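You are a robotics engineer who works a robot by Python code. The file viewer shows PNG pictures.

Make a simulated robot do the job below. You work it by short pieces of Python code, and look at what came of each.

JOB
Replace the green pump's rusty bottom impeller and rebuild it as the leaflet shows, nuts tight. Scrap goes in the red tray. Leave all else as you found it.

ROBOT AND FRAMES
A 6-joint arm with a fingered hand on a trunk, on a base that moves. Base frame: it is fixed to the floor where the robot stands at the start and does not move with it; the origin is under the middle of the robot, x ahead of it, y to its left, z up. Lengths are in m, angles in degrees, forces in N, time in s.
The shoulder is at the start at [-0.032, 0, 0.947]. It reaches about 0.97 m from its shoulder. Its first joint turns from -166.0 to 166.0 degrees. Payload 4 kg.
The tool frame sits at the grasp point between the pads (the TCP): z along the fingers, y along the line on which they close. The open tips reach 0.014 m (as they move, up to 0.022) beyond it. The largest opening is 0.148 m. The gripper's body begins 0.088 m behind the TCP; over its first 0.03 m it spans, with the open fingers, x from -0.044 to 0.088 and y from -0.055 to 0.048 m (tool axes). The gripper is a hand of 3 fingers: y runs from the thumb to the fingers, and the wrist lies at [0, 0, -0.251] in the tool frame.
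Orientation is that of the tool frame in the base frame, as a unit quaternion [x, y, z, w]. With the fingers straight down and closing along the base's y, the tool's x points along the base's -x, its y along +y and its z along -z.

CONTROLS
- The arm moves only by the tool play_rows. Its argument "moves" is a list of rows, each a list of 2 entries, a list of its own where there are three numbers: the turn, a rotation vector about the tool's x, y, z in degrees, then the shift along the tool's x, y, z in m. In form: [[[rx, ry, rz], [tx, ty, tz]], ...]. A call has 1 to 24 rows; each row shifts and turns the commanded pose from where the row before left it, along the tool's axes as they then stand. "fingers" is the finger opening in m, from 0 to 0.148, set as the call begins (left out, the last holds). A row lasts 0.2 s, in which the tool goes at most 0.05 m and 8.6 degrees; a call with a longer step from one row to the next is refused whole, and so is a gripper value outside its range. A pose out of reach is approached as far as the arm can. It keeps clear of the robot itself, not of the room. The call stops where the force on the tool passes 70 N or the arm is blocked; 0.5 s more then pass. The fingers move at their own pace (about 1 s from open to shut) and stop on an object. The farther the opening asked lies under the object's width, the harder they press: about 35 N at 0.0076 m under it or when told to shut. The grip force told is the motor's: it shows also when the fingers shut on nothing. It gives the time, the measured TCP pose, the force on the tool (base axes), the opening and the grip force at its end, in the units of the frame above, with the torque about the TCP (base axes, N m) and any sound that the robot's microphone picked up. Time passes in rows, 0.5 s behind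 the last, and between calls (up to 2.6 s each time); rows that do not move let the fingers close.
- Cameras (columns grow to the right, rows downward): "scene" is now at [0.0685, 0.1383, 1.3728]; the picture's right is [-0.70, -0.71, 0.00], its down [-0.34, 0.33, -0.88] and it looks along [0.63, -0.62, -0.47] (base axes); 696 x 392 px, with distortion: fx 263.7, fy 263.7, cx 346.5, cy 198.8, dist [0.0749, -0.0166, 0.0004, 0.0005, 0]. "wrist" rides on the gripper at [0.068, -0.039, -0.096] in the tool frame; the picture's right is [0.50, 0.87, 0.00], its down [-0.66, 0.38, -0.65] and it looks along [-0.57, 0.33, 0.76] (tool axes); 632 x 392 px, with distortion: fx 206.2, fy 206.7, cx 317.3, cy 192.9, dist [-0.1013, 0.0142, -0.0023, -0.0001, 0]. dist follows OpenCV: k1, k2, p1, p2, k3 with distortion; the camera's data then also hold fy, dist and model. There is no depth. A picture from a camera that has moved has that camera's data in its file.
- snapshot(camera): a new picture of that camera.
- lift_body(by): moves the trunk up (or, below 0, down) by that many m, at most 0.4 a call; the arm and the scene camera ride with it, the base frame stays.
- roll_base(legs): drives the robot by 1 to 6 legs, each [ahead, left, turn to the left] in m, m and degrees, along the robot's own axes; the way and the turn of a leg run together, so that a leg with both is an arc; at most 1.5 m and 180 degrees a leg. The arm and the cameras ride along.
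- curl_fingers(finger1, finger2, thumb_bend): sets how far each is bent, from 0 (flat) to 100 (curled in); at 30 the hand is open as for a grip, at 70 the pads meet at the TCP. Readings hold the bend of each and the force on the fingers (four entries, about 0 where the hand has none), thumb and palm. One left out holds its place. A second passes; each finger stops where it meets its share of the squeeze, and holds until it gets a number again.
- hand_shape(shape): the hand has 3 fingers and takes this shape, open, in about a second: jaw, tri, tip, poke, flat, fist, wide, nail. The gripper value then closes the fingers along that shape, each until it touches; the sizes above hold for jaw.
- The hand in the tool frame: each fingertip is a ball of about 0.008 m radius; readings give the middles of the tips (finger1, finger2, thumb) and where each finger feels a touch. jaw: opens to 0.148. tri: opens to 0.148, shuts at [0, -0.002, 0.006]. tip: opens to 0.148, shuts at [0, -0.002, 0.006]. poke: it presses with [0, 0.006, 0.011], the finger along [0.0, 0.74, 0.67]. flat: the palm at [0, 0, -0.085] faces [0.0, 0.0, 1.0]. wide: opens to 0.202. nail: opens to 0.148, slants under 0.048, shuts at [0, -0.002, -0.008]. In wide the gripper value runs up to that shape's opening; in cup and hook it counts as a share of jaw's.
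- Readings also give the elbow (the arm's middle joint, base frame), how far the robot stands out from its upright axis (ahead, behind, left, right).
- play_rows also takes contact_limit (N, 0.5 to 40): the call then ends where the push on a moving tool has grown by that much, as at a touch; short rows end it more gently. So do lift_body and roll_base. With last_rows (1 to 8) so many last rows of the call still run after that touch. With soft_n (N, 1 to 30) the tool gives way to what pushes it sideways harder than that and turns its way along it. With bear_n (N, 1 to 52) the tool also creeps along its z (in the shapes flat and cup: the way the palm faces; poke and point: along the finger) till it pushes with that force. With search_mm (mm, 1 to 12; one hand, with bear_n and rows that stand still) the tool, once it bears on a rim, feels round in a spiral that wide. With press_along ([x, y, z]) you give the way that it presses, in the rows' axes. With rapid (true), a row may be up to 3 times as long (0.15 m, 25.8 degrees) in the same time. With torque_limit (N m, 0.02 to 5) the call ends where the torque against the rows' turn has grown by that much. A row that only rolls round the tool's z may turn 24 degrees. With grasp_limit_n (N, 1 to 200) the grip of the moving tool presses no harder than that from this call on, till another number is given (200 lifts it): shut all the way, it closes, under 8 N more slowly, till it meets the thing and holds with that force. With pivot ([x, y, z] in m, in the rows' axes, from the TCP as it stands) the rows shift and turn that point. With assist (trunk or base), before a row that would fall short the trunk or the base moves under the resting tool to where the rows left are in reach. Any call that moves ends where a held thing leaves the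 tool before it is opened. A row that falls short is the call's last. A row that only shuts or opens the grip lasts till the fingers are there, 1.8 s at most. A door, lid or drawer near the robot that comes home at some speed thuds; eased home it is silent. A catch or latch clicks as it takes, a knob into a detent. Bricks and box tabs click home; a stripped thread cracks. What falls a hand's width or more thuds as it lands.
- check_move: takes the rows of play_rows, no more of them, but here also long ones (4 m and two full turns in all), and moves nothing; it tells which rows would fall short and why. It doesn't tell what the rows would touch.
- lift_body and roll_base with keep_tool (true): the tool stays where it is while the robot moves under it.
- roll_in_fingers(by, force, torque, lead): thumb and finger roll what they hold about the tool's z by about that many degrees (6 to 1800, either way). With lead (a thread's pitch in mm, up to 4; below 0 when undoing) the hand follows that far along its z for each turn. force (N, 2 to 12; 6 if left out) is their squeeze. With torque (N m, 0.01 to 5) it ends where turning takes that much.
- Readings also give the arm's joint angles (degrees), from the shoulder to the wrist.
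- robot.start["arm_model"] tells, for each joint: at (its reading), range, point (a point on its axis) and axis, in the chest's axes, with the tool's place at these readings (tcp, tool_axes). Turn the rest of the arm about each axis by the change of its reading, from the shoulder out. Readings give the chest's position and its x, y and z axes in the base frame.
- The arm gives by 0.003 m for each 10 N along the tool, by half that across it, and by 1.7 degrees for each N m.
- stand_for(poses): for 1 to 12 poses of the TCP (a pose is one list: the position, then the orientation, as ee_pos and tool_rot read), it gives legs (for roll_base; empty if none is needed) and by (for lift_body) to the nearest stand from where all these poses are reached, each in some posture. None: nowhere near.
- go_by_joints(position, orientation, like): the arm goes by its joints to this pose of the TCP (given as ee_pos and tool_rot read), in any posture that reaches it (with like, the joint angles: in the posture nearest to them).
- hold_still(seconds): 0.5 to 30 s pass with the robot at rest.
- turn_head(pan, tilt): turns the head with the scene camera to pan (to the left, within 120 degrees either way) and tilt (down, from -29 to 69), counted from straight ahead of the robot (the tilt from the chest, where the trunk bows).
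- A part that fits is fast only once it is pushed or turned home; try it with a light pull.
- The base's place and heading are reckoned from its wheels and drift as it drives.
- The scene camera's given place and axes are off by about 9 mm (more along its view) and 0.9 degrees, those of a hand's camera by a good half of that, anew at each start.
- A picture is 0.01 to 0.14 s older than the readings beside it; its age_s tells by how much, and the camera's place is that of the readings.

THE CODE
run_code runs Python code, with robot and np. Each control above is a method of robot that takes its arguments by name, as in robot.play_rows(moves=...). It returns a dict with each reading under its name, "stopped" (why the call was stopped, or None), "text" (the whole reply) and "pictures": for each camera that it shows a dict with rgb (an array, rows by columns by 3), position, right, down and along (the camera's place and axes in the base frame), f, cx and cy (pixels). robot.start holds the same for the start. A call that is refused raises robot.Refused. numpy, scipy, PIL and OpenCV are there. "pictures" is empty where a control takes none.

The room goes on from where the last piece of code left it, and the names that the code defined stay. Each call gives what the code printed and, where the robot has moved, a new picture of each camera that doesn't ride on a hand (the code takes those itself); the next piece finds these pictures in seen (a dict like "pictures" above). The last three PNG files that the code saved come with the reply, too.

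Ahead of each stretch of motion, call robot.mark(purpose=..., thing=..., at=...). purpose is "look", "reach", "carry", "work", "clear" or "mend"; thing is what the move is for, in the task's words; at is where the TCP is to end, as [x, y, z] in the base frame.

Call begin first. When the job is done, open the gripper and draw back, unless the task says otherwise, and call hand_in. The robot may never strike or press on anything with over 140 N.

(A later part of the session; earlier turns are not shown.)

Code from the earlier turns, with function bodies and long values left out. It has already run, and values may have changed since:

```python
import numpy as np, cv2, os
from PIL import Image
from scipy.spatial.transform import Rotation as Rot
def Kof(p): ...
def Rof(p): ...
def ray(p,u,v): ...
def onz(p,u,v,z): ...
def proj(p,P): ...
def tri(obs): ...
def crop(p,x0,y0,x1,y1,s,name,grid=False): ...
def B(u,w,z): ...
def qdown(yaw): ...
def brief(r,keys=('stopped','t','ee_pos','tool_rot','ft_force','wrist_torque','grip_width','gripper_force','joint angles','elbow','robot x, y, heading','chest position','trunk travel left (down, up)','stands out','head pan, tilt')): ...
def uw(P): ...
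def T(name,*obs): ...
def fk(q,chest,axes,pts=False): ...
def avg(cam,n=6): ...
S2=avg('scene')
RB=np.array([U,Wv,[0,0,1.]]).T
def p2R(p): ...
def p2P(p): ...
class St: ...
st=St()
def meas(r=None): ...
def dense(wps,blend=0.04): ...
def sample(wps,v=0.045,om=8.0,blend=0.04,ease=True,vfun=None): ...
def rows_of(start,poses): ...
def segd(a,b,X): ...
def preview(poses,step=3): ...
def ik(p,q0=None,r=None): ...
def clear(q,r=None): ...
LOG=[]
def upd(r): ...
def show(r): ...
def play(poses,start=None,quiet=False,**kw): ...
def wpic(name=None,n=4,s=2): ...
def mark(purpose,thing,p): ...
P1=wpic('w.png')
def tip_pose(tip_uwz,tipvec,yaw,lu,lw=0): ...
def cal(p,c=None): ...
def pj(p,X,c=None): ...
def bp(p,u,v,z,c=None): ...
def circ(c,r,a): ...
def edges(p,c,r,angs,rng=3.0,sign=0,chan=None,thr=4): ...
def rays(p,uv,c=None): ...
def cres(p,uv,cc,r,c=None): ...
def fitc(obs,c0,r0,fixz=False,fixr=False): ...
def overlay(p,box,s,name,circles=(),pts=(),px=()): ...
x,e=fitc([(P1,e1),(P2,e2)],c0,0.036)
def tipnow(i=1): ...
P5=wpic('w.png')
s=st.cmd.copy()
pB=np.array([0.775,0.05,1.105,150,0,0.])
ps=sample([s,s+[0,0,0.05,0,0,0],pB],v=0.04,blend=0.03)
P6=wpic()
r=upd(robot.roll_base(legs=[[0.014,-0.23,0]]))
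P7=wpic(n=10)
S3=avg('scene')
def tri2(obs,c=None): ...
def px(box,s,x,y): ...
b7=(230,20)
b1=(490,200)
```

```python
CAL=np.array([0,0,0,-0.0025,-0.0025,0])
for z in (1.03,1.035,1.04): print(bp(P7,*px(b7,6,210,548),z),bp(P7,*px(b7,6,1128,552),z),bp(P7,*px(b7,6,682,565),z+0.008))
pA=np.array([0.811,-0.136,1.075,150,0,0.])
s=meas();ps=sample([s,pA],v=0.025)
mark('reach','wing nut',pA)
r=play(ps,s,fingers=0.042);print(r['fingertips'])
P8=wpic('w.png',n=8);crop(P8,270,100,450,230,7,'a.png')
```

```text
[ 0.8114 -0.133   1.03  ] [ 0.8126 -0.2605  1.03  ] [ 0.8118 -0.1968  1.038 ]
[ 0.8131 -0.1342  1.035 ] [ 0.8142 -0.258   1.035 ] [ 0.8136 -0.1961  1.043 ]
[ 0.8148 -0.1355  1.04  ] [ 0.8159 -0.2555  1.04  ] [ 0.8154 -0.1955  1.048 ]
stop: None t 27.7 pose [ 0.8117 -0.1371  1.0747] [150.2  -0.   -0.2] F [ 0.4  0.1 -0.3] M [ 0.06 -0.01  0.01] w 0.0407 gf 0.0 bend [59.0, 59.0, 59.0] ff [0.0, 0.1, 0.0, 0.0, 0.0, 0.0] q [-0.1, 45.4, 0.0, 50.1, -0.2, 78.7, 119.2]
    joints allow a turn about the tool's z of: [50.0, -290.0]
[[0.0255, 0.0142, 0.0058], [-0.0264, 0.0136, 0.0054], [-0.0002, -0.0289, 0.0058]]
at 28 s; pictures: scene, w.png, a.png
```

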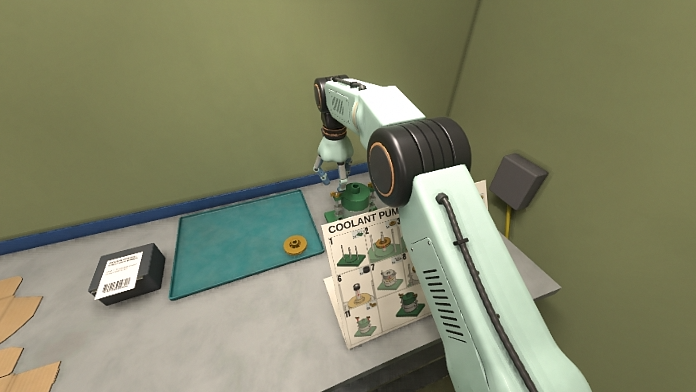

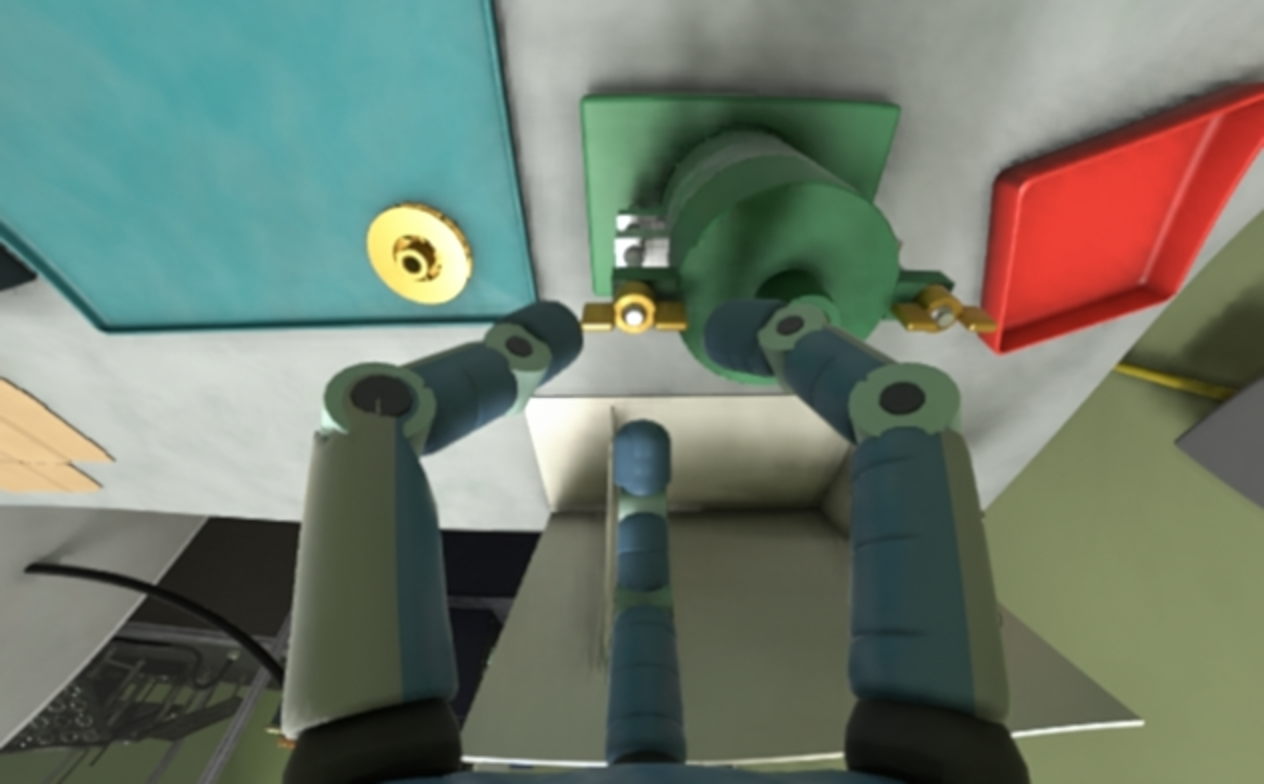

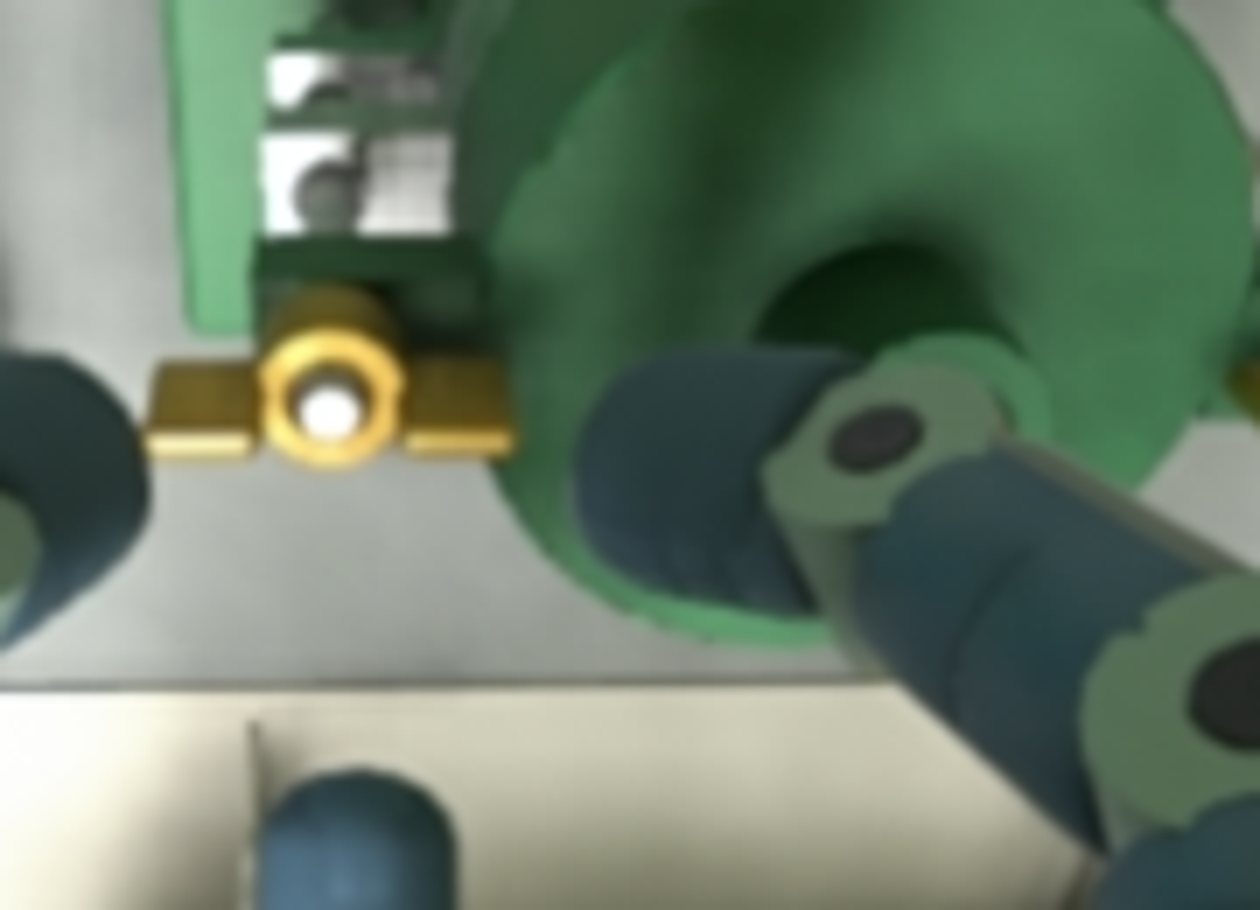

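```python
b8=(270,100)
print('rodA',tri2([(P7,*px(b7,6,211,549)),(P8,*px(b8,7,329,412))]))
print('rodB',tri2([(P7,*px(b7,6,1129,553)),(P8,941/2-.25,316/2-.25)]))
print('wingL',tri2([(P7,*px(b7,6,58,572)),(P8,*px(b8,7,147,441))]))
print('wingR',tri2([(P7,*px(b7,6,349,563)),(P8,*px(b8,7,513,438))]))
print('hub',tri2([(P7,*px(b7,6,213,541)),(P8,*px(b8,7,331,399))]))
print('base',tri2([(P7,*px(b7,6,165,28)),(P8,584/2-.25,99/2-.25)]),tri2([(P7,*px(b7,6,1082,30)),(P8,899/2-.25,107/2-.25)]))
c0=np.array([0.811,-0.197,1.018])
for it in range(2):
    e7=edges(P7,c0,0.046 if it==0 else x[3],np.r_[-60:61:4,120:241:4],5 if it==0 else 2);e8=edges(P8,c0,0.046 if it==0 else x[3],np.r_[-70:61:4,120:140:4,170:190:4],5 if it==0 else 2)
    x,e=fitc([(P7,e7),(P8,e8)],c0,0.046);c0=x[:3];print('cover',x,e)
overlay(P7,(270,30,410,160),7,'a.png',[(x[:3],x[3])],px=[e7]);overlay(P8,(320,70,460,200),7,'b.png',[(x[:3],x[3])],px=[e8])
c0=np.array([0.797,0.02,0.898])
e7=edges(P7,c0,0.0356,np.r_[60:300:5],5,chan=[-1,0,1]);e8=edges(P8,c0,0.0356,np.r_[60:300:5],5,chan=[-1,0,1])
print('imp',fitc([(P7,e7),(P8,e8)],c0,0.0356),fitc([(P7,e7),(P8,e8)],c0,0.0356,fixr=True))
```

```text
rodA (array([ 0.813 , -0.1342,  1.0373]), [0.001, 0.001])
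rodB (array([ 0.8121, -0.2592,  1.0319]), [0.0011, 0.0011])
wingL (array([ 0.8125, -0.1152,  1.0425]), [0.0006, 0.0006])
wingR (array([ 0.8127, -0.1531,  1.042 ]), [0.0008, 0.0008])
hub (array([ 0.8137, -0.1343,  1.0359]), [0.0009, 0.0009])
base (array([ 0.8711, -0.1072,  0.9079]), [0.0005, 0.0005]) (array([ 0.8733, -0.2844,  0.9056]), [0.0009, 0.0009])
cover [ 0.8125 -0.1961  1.0209  0.0454] 0.3560017719902858
cover [ 0.8127 -0.1959  1.0219  0.0452] 0.29294077603678537
imp (array([ 0.8077, -0.0095,  0.9476,  0.028 ]), 3.211900783941214) (array([0.7965, 0.0221, 0.8973, 0.0356]), 4.10273776358177)
at 28 s; pictures: a.png, b.png
```

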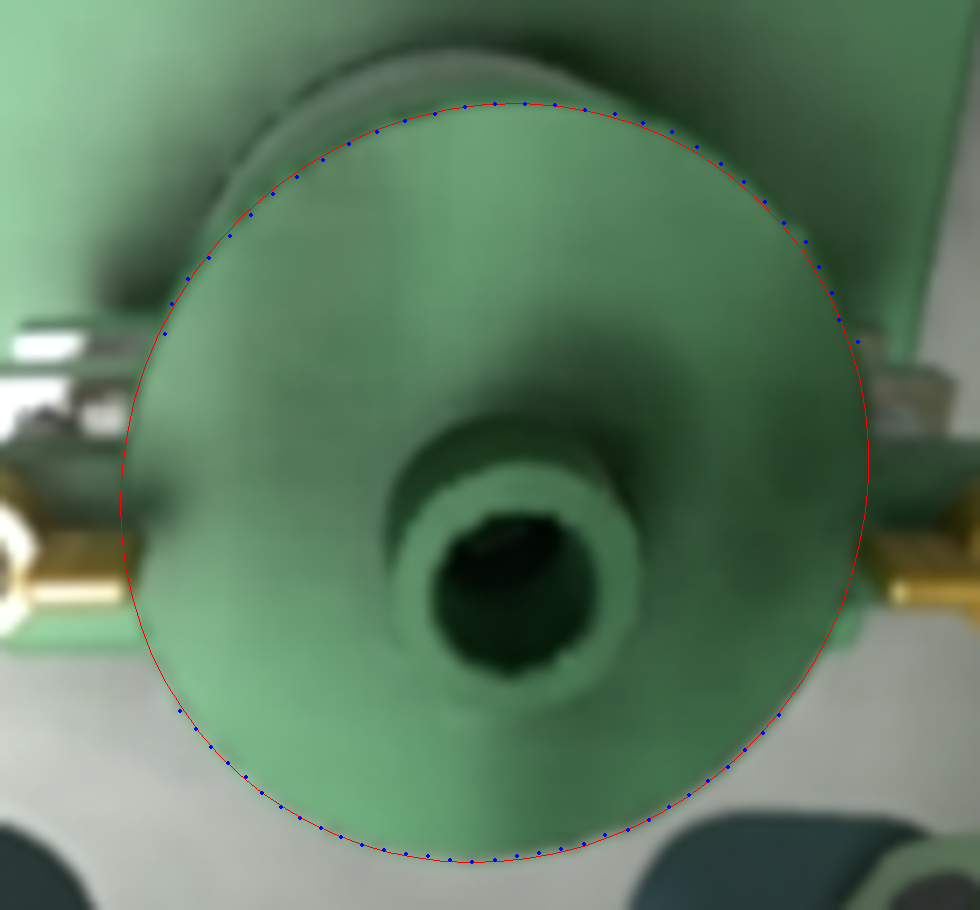

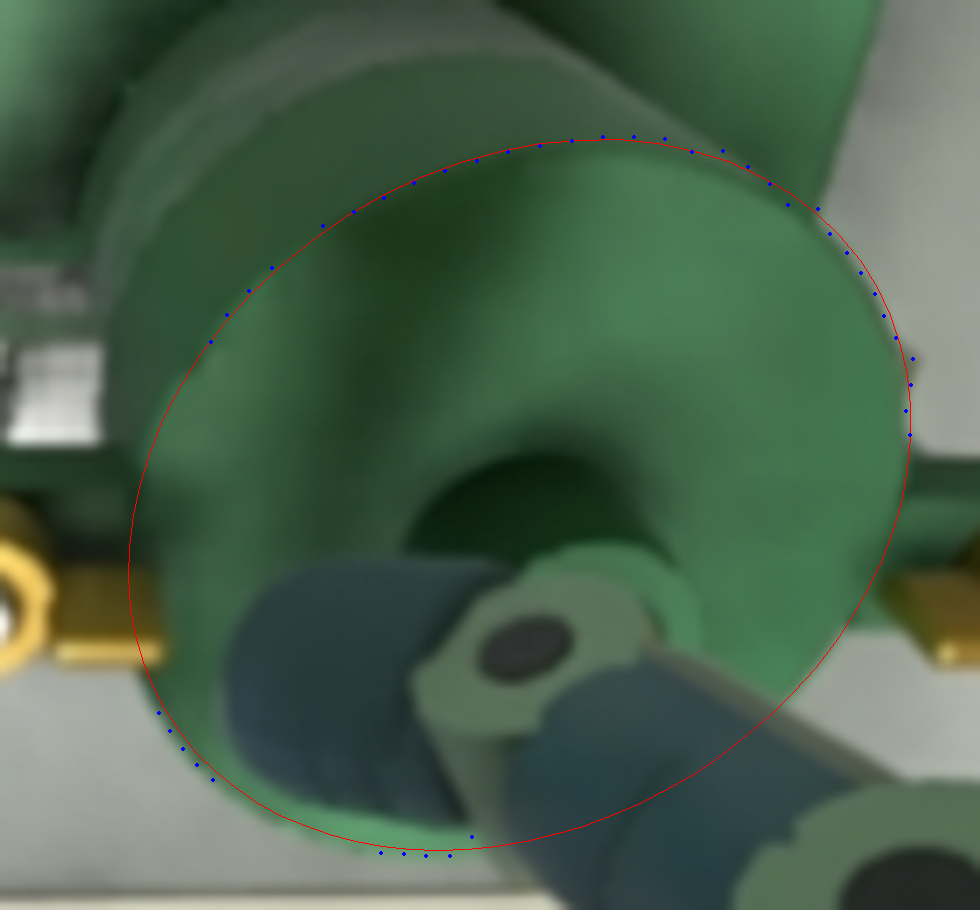

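```python
for p in LOG:
    r=p['r'];Rt=Rot.from_quat(r['tool_rot']).as_matrix()
    print(Rt.T@(p['position']-np.array(r['ee_pos'])),Rt.T@p['along'],Rt.T@p['right'],r['robot x, y, heading'],r['chest position'], (fk(r['joint angles'],np.array(r['chest position']),r['chest axes'])[0]-r['ee_pos'])*1000)
```

```text
[ 0.0694 -0.0409 -0.0968] [-0.5632  0.327   0.7588] [ 0.501   0.8655 -0.0011] [0.1781, 0.0388, -22.1] [0.1376, 0.0548, 1.1533] [-0.2974  0.5425 -0.2289]
[ 0.068  -0.0401 -0.0938] [-0.5644  0.3287  0.7573] [ 0.5016  0.865  -0.0016] [0.1781, 0.0388, -22.1] [0.1378, 0.0547, 1.1533] [ 0.2875  0.093  -1.4276]
[ 0.0687 -0.041  -0.0962] [-0.5657  0.3279  0.7567] [ 0.5005  0.8658 -0.001 ] [0.1782, 0.0388, -22.1] [0.1376, 0.0549, 1.1533] [-1.533   0.2289 -1.0978]
[ 0.0673 -0.0406 -0.0961] [-0.5643  0.327   0.758 ] [ 0.5008  0.8655 -0.0005] [0.1782, 0.0388, -22.1] [0.1375, 0.0549, 1.1533] [-0.0977  0.6354 -0.1167]
[ 0.0688 -0.0403 -0.0959] [-0.5671  0.3254  0.7567] [0.4999 0.8661 0.0023] [0.1782, 0.0388, -22.1] [0.1376, 0.0549, 1.1533] [-0.4134 -0.3076 -1.0054]
[ 0.0674 -0.0401 -0.0972] [-0.5648  0.3279  0.7572] [ 0.5014  0.8653 -0.0007] [0.1782, 0.0388, -22.1] [0.138, 0.0548, 1.1533] [-0.9243  0.9195 -0.5961]
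[ 0.0702 -0.0402 -0.0964] [-0.5645  0.3283  0.7573] [ 0.5022  0.8648 -0.0005] [0.11, -0.1797, -21.8] [0.0651, -0.1628, 1.1544] [ 0.563  -0.5578  0.7599]
[ 0.0702 -0.0402 -0.0964] [-0.5645  0.3283  0.7573] [ 0.5022  0.8648 -0.0005] [0.11, -0.1797, -21.8] [0.0651, -0.1628, 1.1544] [ 0.563  -0.5578  0.7599]
[ 0.068  -0.04   -0.0962] [-0.5656  0.3272  0.757 ] [ 0.5005  0.8657 -0.0004] [0.1099, -0.18, -21.8] [0.0639, -0.1641, 1.1544] [-0.954   0.0678 -0.199 ]
at 28 s; pictures: none, as the robot has not moved
```

```python
CAMOFF=np.array([0.0687,-0.0404,-0.0961]);CAMR=np.array([[0.5010,0.8654,-0.0005],[0,0,0],[-0.5650,0.3273,0.7574]]);CAMR[1]=np.cross(CAMR[2],CAMR[0])
CAMR=Rot.from_matrix(CAMR.T).as_matrix()
def fuse(p):
    if 'raw' not in p: p['raw']={k:np.array(p[k]) for k in('position','right','down','along')}
    r=p['r'];raw=p['raw'];Pf,Rf=fk(r['joint angles'],np.array(r['chest position']),r['chest axes'])
    Rc=Rof(raw)@CAMR.T;Rm=Rot.from_matrix([Rot.from_quat(r['tool_rot']).as_matrix(),Rc,Rf]).mean().as_matrix()
    P=(np.array(r['ee_pos'])+Pf+np.array([0.0004,-0.0002,0.0005])+raw['position']-Rm@CAMOFF)/3
    p['P']=RB.T@P;p['Rt']=RB.T@Rm;p['position']=P+Rm@CAMOFF;p['right'],p['down'],p['along']=(Rm@CAMR).T;return p
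for p in LOG: fuse(p)
def wpic(name=None,n=5,s=2):
    p=avg('wrist',n);p['r']=st.r;p['pose']=meas();p['cmd']=None if st.cmd is None else st.cmd.copy();fuse(p);LOG.append(p)
    if name: crop(p,0,0,632,392,s,name)
    return p
print('rodA',tri2([(P7,*px(b7,6,211,549)),(P8,*px(b8,7,329,412))]))
print('rodB',tri2([(P7,*px(b7,6,1129,553)),(P8,941/2-.25,316/2-.25)]))
print('P8',P8['P'],[bp(P8,*px(b8,7,329,412),z) for z in (1.034,1.037)])
s=meas();s[:3]=P8['P'];s[3:]=[150.1,0,-0.1]
pA=np.array([0.8127,-0.1345,1.052,150,0,0.]);pB=pA.copy();pB[2]=1.028
ps=list(sample([s,pA],v=0.01,ease=False))+list(sample([pA,pB],v=0.002,ease=False))
mark('reach','wing nut',pB+[0,0,.01,0,0,0])
r=play(ps,s,contact_limit=2);print(r['fingertips'])
P9=wpic('w.png',n=8);crop(P9,250,130,400,250,8,'a.png');print(P9['P'])
```

```text
rodA (array([ 0.8131, -0.134 ,  1.0375]), [0.0004, 0.0004])
rodB (array([ 0.8123, -0.259 ,  1.0319]), [0.0005, 0.0005])
P8 [ 0.8112 -0.1372  1.0749] [array([ 0.8106, -0.1337,  1.034 ]), array([ 0.8125, -0.1337,  1.037 ])]
stop: stopped in row 14: the force on the tool changed by as much as was asked; the commanded pose now lies on the row's line, as far along as the tool got t 31.3 pose [ 0.8122 -0.1333  1.0328] [149.9   0.1  -0. ] F [-0.2  0.2  0.4] M [ 0.01 -0.02  0.02] w 0.0416 gf 0.1 bend [59.0, 59.0, 59.0] ff [0.4, 0.0, 0.0, 0.0, 0.0, 0.0] q [-0.3, 47.0, 0.0, 53.8, 0.0, 73.2, 119.6]
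    touch: [[0.0244, 0.0152, 0.0155], -, -] | joints allow a turn about the tool's z of: [50.0, -290.0] | stopped in row 14: the force on the tool changed by as much as was asked; the commanded pose now lies on the row's line, as far along as the tool got
[[0.0252, 0.0147, 0.006], [-0.0264, 0.0136, 0.0054], [-0.0002, -0.0289, 0.0058]]
[ 0.8128 -0.1338  1.0336]
at 31 s; pictures: scene, w.png, a.png
```

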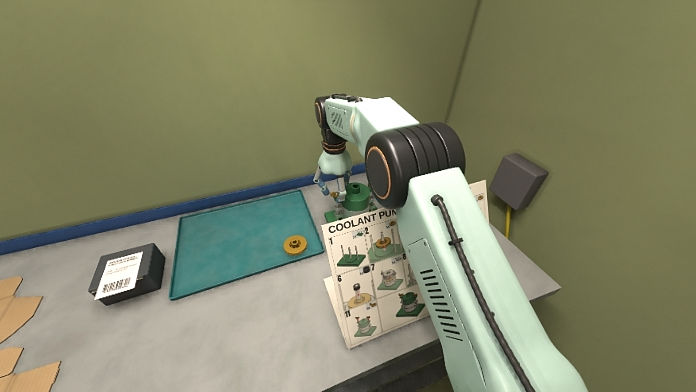

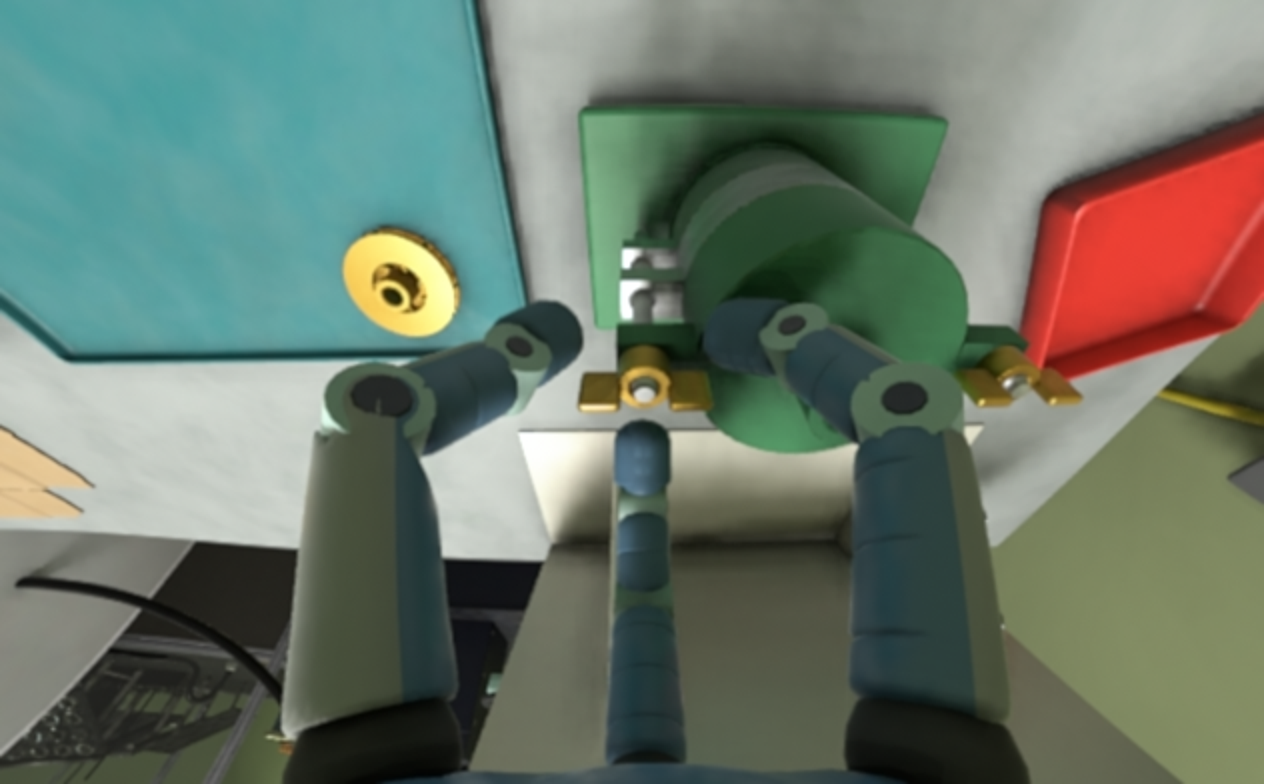

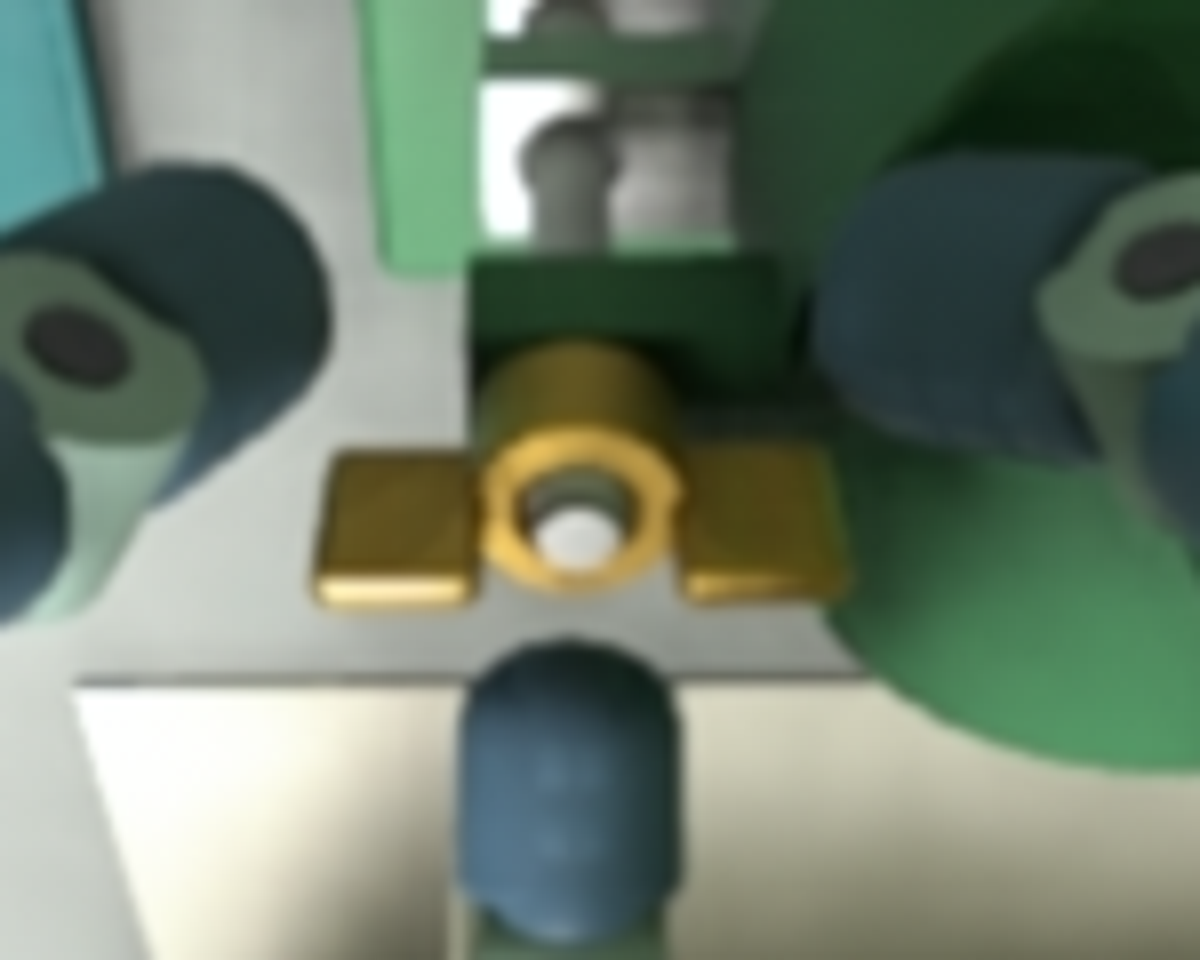

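```python
Z0=[[0,0,0],[0,0,0]]
def rel(rows,quiet=False,**kw):
    r=upd(robot.play_rows(moves=rows,**kw))
    if not quiet: show(r)
    return r
mark('reach','wing nut',[0.8128,-0.1342,1.036])
r=rel([[[0,0,0],[0,0,-0.0025]],Z0,Z0,Z0,Z0],fingers=0.0,grasp_limit_n=15);print(r['fingertips'])
P10=wpic('w.png',n=8);crop(P10,250,130,400,250,8,'a.png');print(P10['P'])
```

```text
stop: None t 32.8 pose [ 0.8134 -0.1348  1.036 ] [149.9   0.1  -0. ] F [ 0.2 -0.2  0.6] M [-0.03 -0.    0.  ] w 0.013 gf 2.3 bend [66.0, 64.0, 67.0] ff [1.1, 0.6, 0.0, 0.1, 0.4, 0.0] q [-0.3, 46.9, 0.0, 53.6, 0.1, 73.5, 119.6]
    mean force: [-0.34, 0.13, 0.31] | touch: [[0.0061, 0.0059, 0.0071], [-0.0086, 0.0068, 0.0064], [-0.0037, -0.0103, 0.0071]] | joints allow a turn about the tool's z of: [50.0, -290.0]
[[0.0115, 0.0073, 0.0064], [-0.0163, 0.0091, 0.0052], [0.0004, -0.0145, 0.0062]]
[ 0.8133 -0.1342  1.0364]
at 33 s; pictures: scene, w.png, a.png
```

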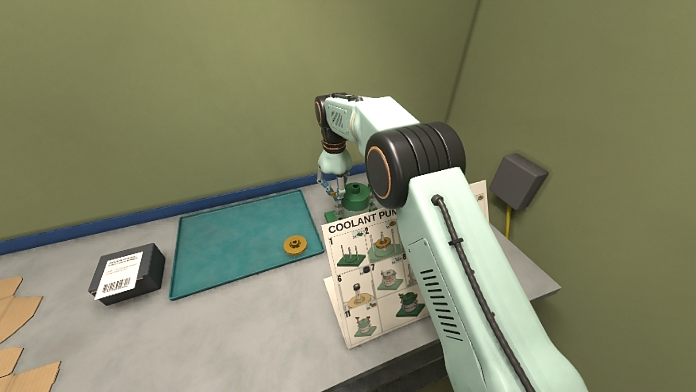

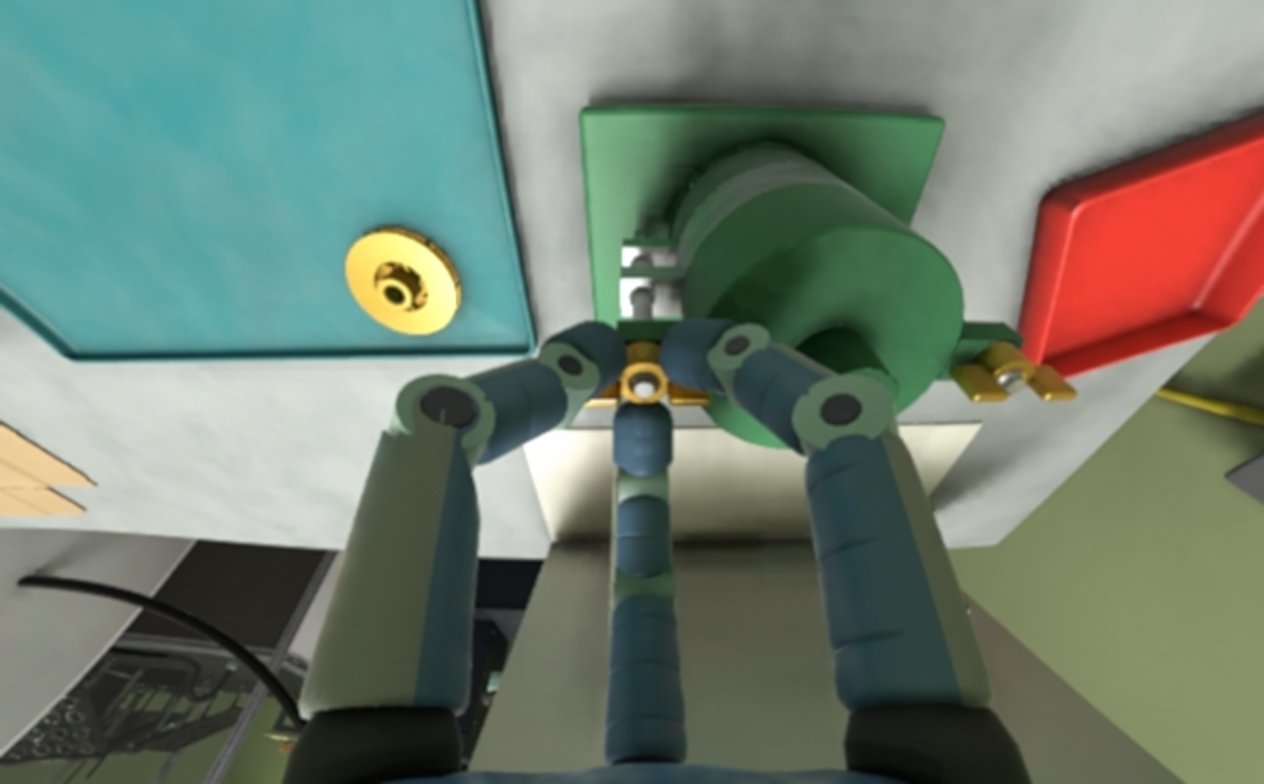

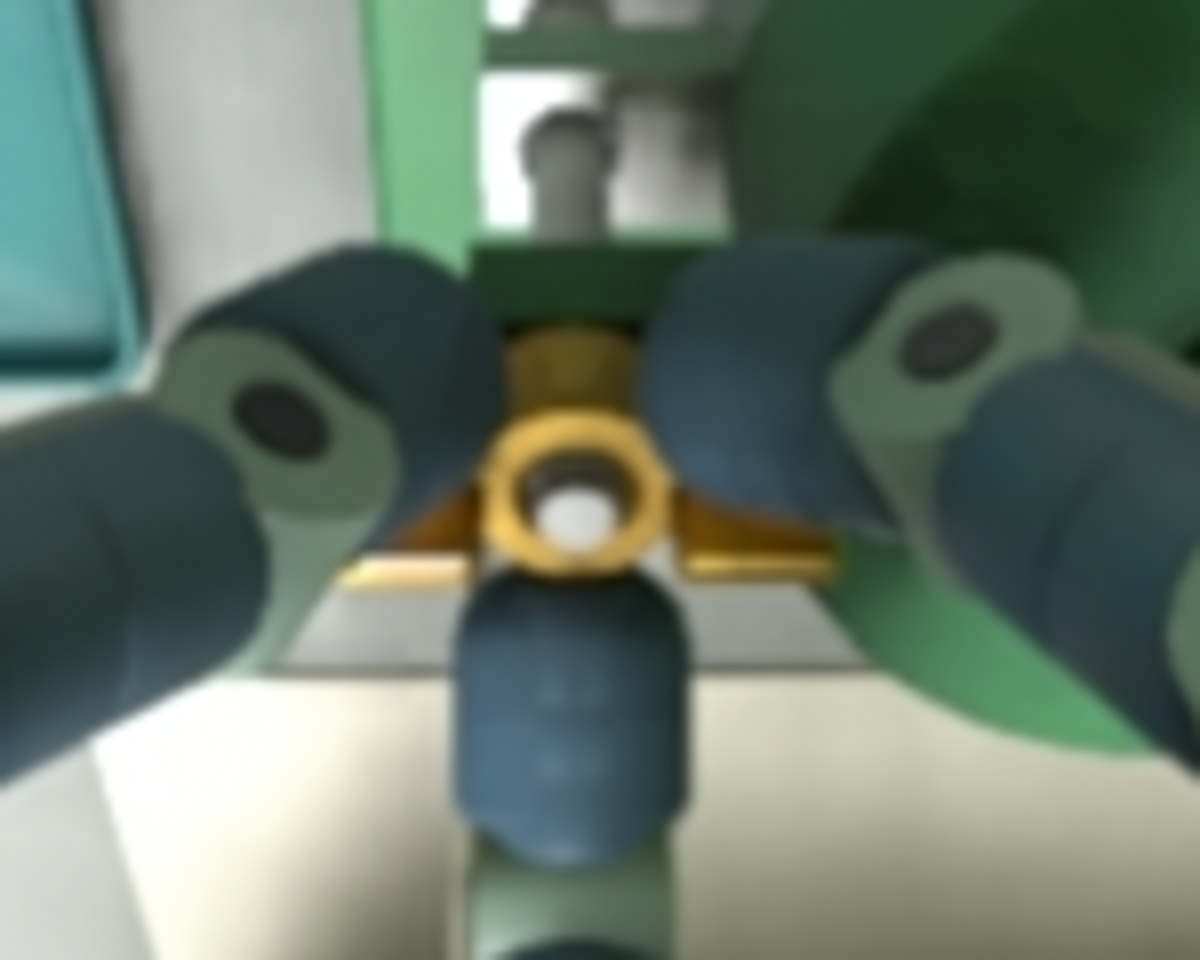

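```python
def centre(r=None):
    r=r or st.r;Tp=np.array(r['fingertips'])[:,:2]
    A=2*(Tp[1:]-Tp[0]);b=(Tp[1:]**2).sum(1)-(Tp[0]**2).sum();c=np.linalg.solve(A,b);return c,float(np.linalg.norm(Tp[0]-c))
c,D=centre();print(c,D)
mark('work','wing nut',[0.8103,-0.134,1.036])
r=rel([[[0,0,0],[c[0]/2,c[1]/2,0]],[[0,0,0],[c[0]/2,c[1]/2,0]],Z0,Z0]);print(r['fingertips'],centre())
P11=wpic(n=8);crop(P11,250,130,400,250,8,'a.png');print(P11['P'])
```

```text
[-0.0029  0.0009] 0.01573668135117028
stop: None t 33.8 pose [ 0.8114 -0.133   1.0356] [149.8   0.2  -0. ] F [ 5.7 -1.4 -0.6] M [-0.03 -0.04 -0.05] w 0.0128 gf 15.1 bend [68.0, 67.0, 67.0] ff [13.3, 10.1, 0.0, 0.1, 13.3, 0.0] q [-0.3, 46.3, 0.0, 54.7, 0.0, 72.9, 119.7]
    mean force: [5.01, -4.04, 0.03] | touch: [[0.0081, 0.0035, 0.0068], [-0.0079, 0.0061, 0.0075], [-0.001, -0.0078, 0.0062]] | joints allow a turn about the tool's z of: [50.0, -290.0]
[[0.0123, 0.0063, 0.006], [-0.0122, 0.0074, 0.0043], [-0.0001, -0.0119, 0.0051]] (array([-0.0002,  0.0015]), 0.013386368128917558)
[ 0.8115 -0.1337  1.0363]
at 34 s; pictures: scene, a.png
```

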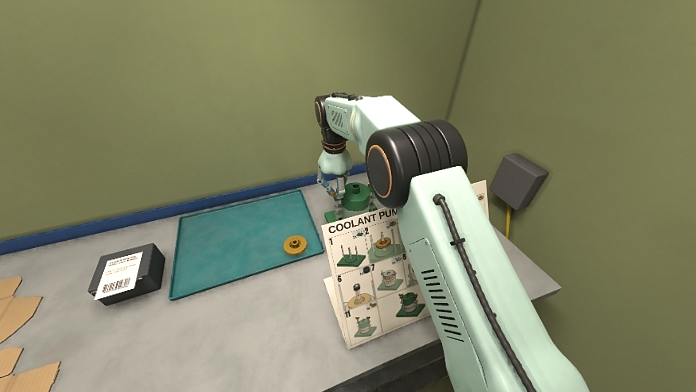

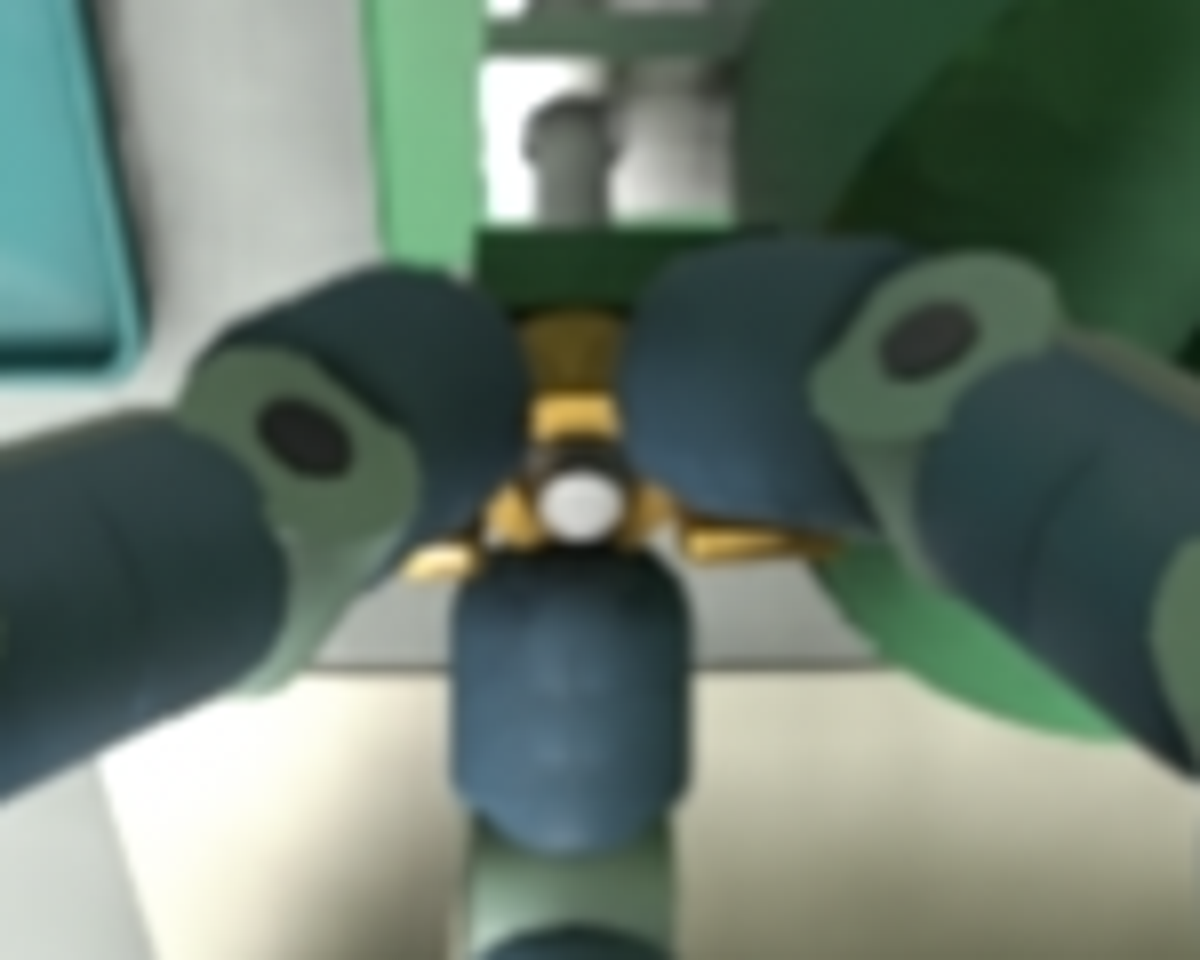

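```python
mark('work','wing nut',[0.811,-0.134,1.036])
r=rel([[[0,0,-4],[0,0,0]]]*10,torque_limit=1.0);print(r['fingertips'],centre())
P12=wpic('w.png',n=8);crop(P12,250,130,400,250,8,'a.png');print(P12['P'])
```

```text
stop: None t 36.4 pose [ 0.8109 -0.1315  1.0368] [189.9   0.2   0.2] F [3.3 1.3 3.7] M [-0.04 -0.01 -0.04] w 0.0133 gf 4.6 bend [68.0, 67.0, 67.0] ff [5.7, 5.6, 0.1, 0.0, 4.7, 0.0] q [-0.4, 46.4, 0.0, 54.3, 0.2, 73.3, 79.7]
    touch: [[0.0071, 0.0048, 0.0077], [-0.009, 0.0055, 0.0079], [-0.0022, -0.0082, 0.007]] | joints allow a turn about the tool's z of: [90.0, -250.0]
[[0.0108, 0.0056, 0.0049], [-0.0132, 0.0061, 0.0043], [0.0003, -0.0121, 0.0062]] (array([-0.0013,  0.0008]), 0.01301576601985056)
[ 0.8117 -0.1319  1.0373]
at 36 s; pictures: scene, w.png, a.png
```

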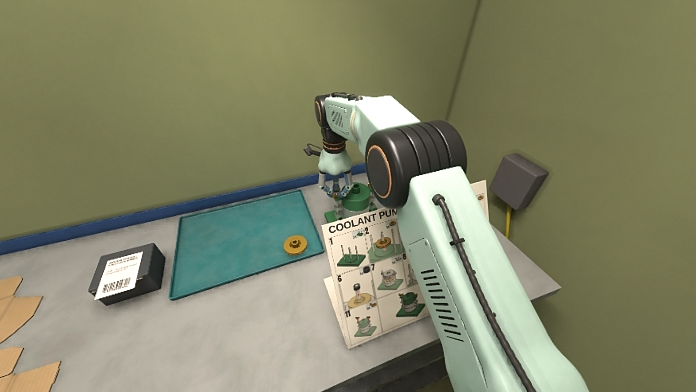

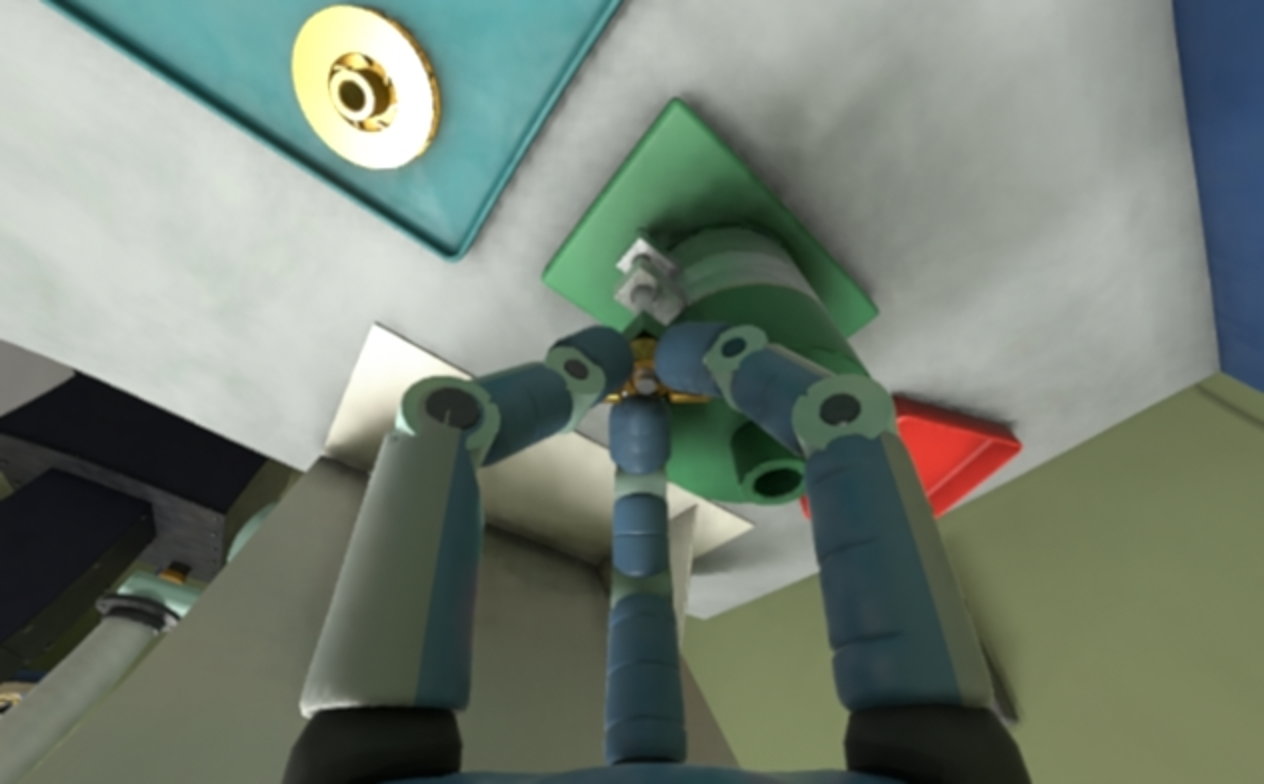

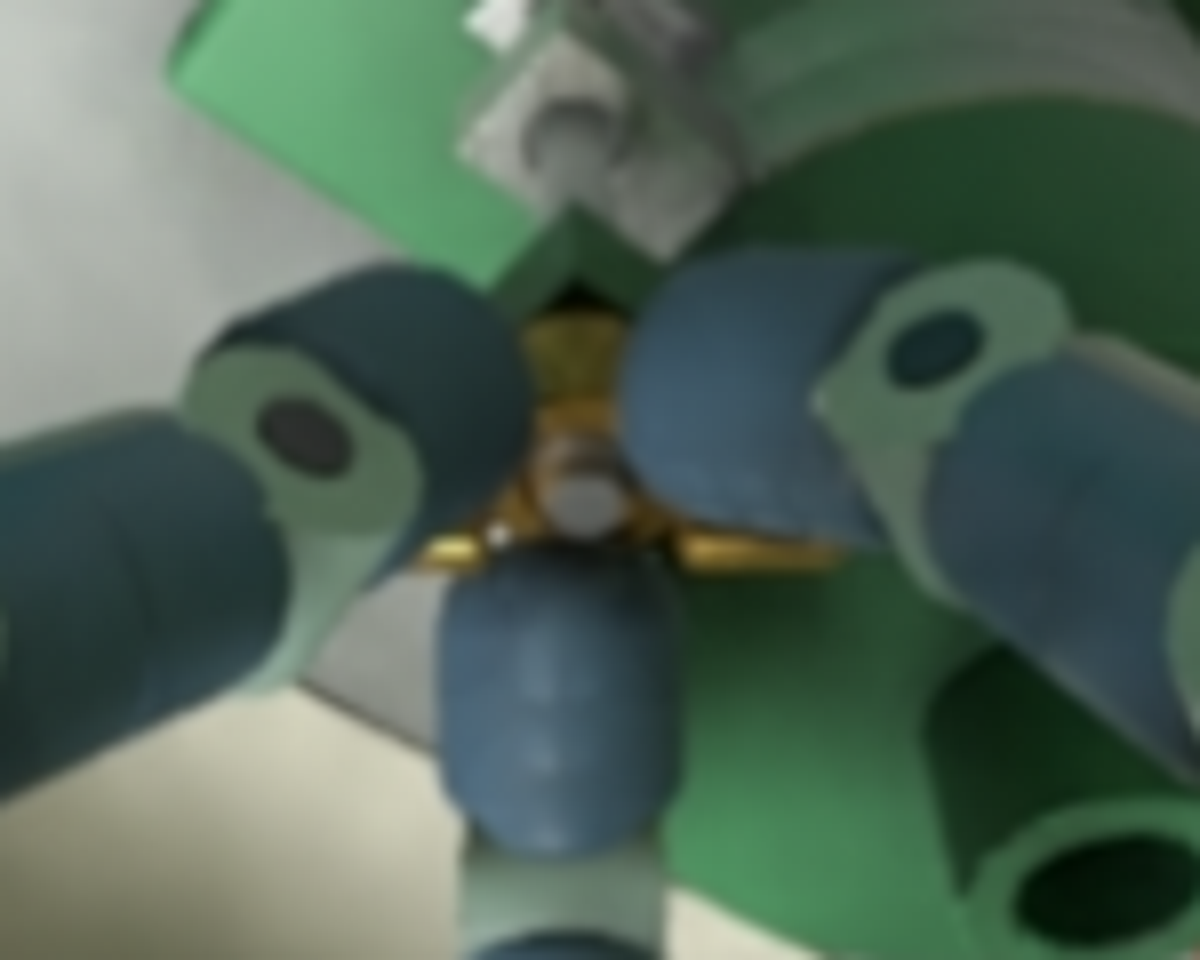

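```python
CP=[P11,P12]
for k in range(3):
    r=rel([[[0,0,-20],[0,0,-0.0001]]]*4,grasp_limit_n=8);print(r['fingertips'],centre())
    p=wpic(n=6);CP.append(p);print(p['P'])
def sheet(ps,box,s,name,cols=3):
    ims=[Image.fromarray(p['rgb']).crop(box).resize((int((box[2]-box[0])*s),int((box[3]-box[1])*s)),Image.BICUBIC) for p in ps]
    w,h=ims[0].size;S=Image.new('RGB',(w*min(cols,len(ims)),h*((len(ims)+cols-1)//cols)))
    for i,im in enumerate(ims): S.paste(im,(w*(i%cols),h*(i//cols)))
    S.save(name)
sheet(CP,(285,155,360,220),7,'a.png')
sheet(CP[1:],(0,0,632,392),1.2,'b.png',2)
```

```text
stop: None t 37.7 pose [ 0.8095 -0.1325  1.038 ] [270.1   0.    0.3] F [-1.8  3.   3. ] M [-0.03 -0.04 -0.03] w 0.0133 gf 4.6 bend [69.0, 67.0, 67.0] ff [4.4, 5.1, 0.0, 0.1, 3.9, 0.0] q [-0.3, 46.2, 0.0, 54.6, 0.3, 73.4, -0.6]
    touch: [[0.0057, 0.0047, 0.0081], [-0.0085, 0.0053, 0.0084], [-0.0031, -0.0076, 0.0077]] | joints allow a turn about the tool's z of: [170.0, -170.0]
[[0.0099, 0.0056, 0.004], [-0.0134, 0.0062, 0.0046], [0.0003, -0.0121, 0.0062]] (array([-0.0019,  0.0005]), 0.012828091342690922)
[ 0.8101 -0.1324  1.0385]
stop: None t 39.0 pose [ 0.8078 -0.1339  1.0382] [349.7  -0.    0.2] F [-2.3 -3.1  3. ] M [ 0.04 -0.   -0.07] w 0.0133 gf 5.4 bend [70.0, 67.0, 67.0] ff [3.8, 4.0, 0.0, 0.0, 4.6, 0.0] q [-0.2, 45.9, 0.0, 55.0, 0.1, 73.2, -80.3]
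    touch: [[0.0057, 0.003, 0.0094], [-0.0105, 0.0043, 0.0097], [-0.004, -0.0089, 0.0079]] | joints allow a turn about the tool's z of: [250.0, -90.0]
[[0.0083, 0.0029, 0.0033], [-0.0134, 0.0062, 0.0046], [0.0002, -0.0127, 0.0047]] (array([-0.0034, -0.0009]), 0.012297874629156573)
[ 0.8096 -0.1337  1.0396]
stop: None t 40.2 pose [ 0.8095 -0.1366  1.0391] [429.7   0.2   0.1] F [ 4.3 -6.1  4.8] M [-0.03 -0.02 -0.11] w 0.0134 gf 5.4 bend [70.0, 67.0, 67.0] ff [3.8, 3.8, 0.0, 0.0, 7.1, 0.1] q [-0.1, 46.0, 0.0, 54.7, 0.0, 73.2, -160.2]
    touch: [[0.0065, 0.0028, 0.0088], [-0.0085, 0.0038, 0.0097], [-0.0047, -0.0093, 0.007]] | joints allow a turn about the tool's z of: [330.0, -10.0]
[[0.009, 0.0034, 0.0028], [-0.0132, 0.0064, 0.0048], [0.0002, -0.0127, 0.0047]] (array([-0.0028, -0.0006]), 0.012492847586953622)
[ 0.8102 -0.1361  1.0395]
at 40 s; pictures: scene, a.png, b.png
```

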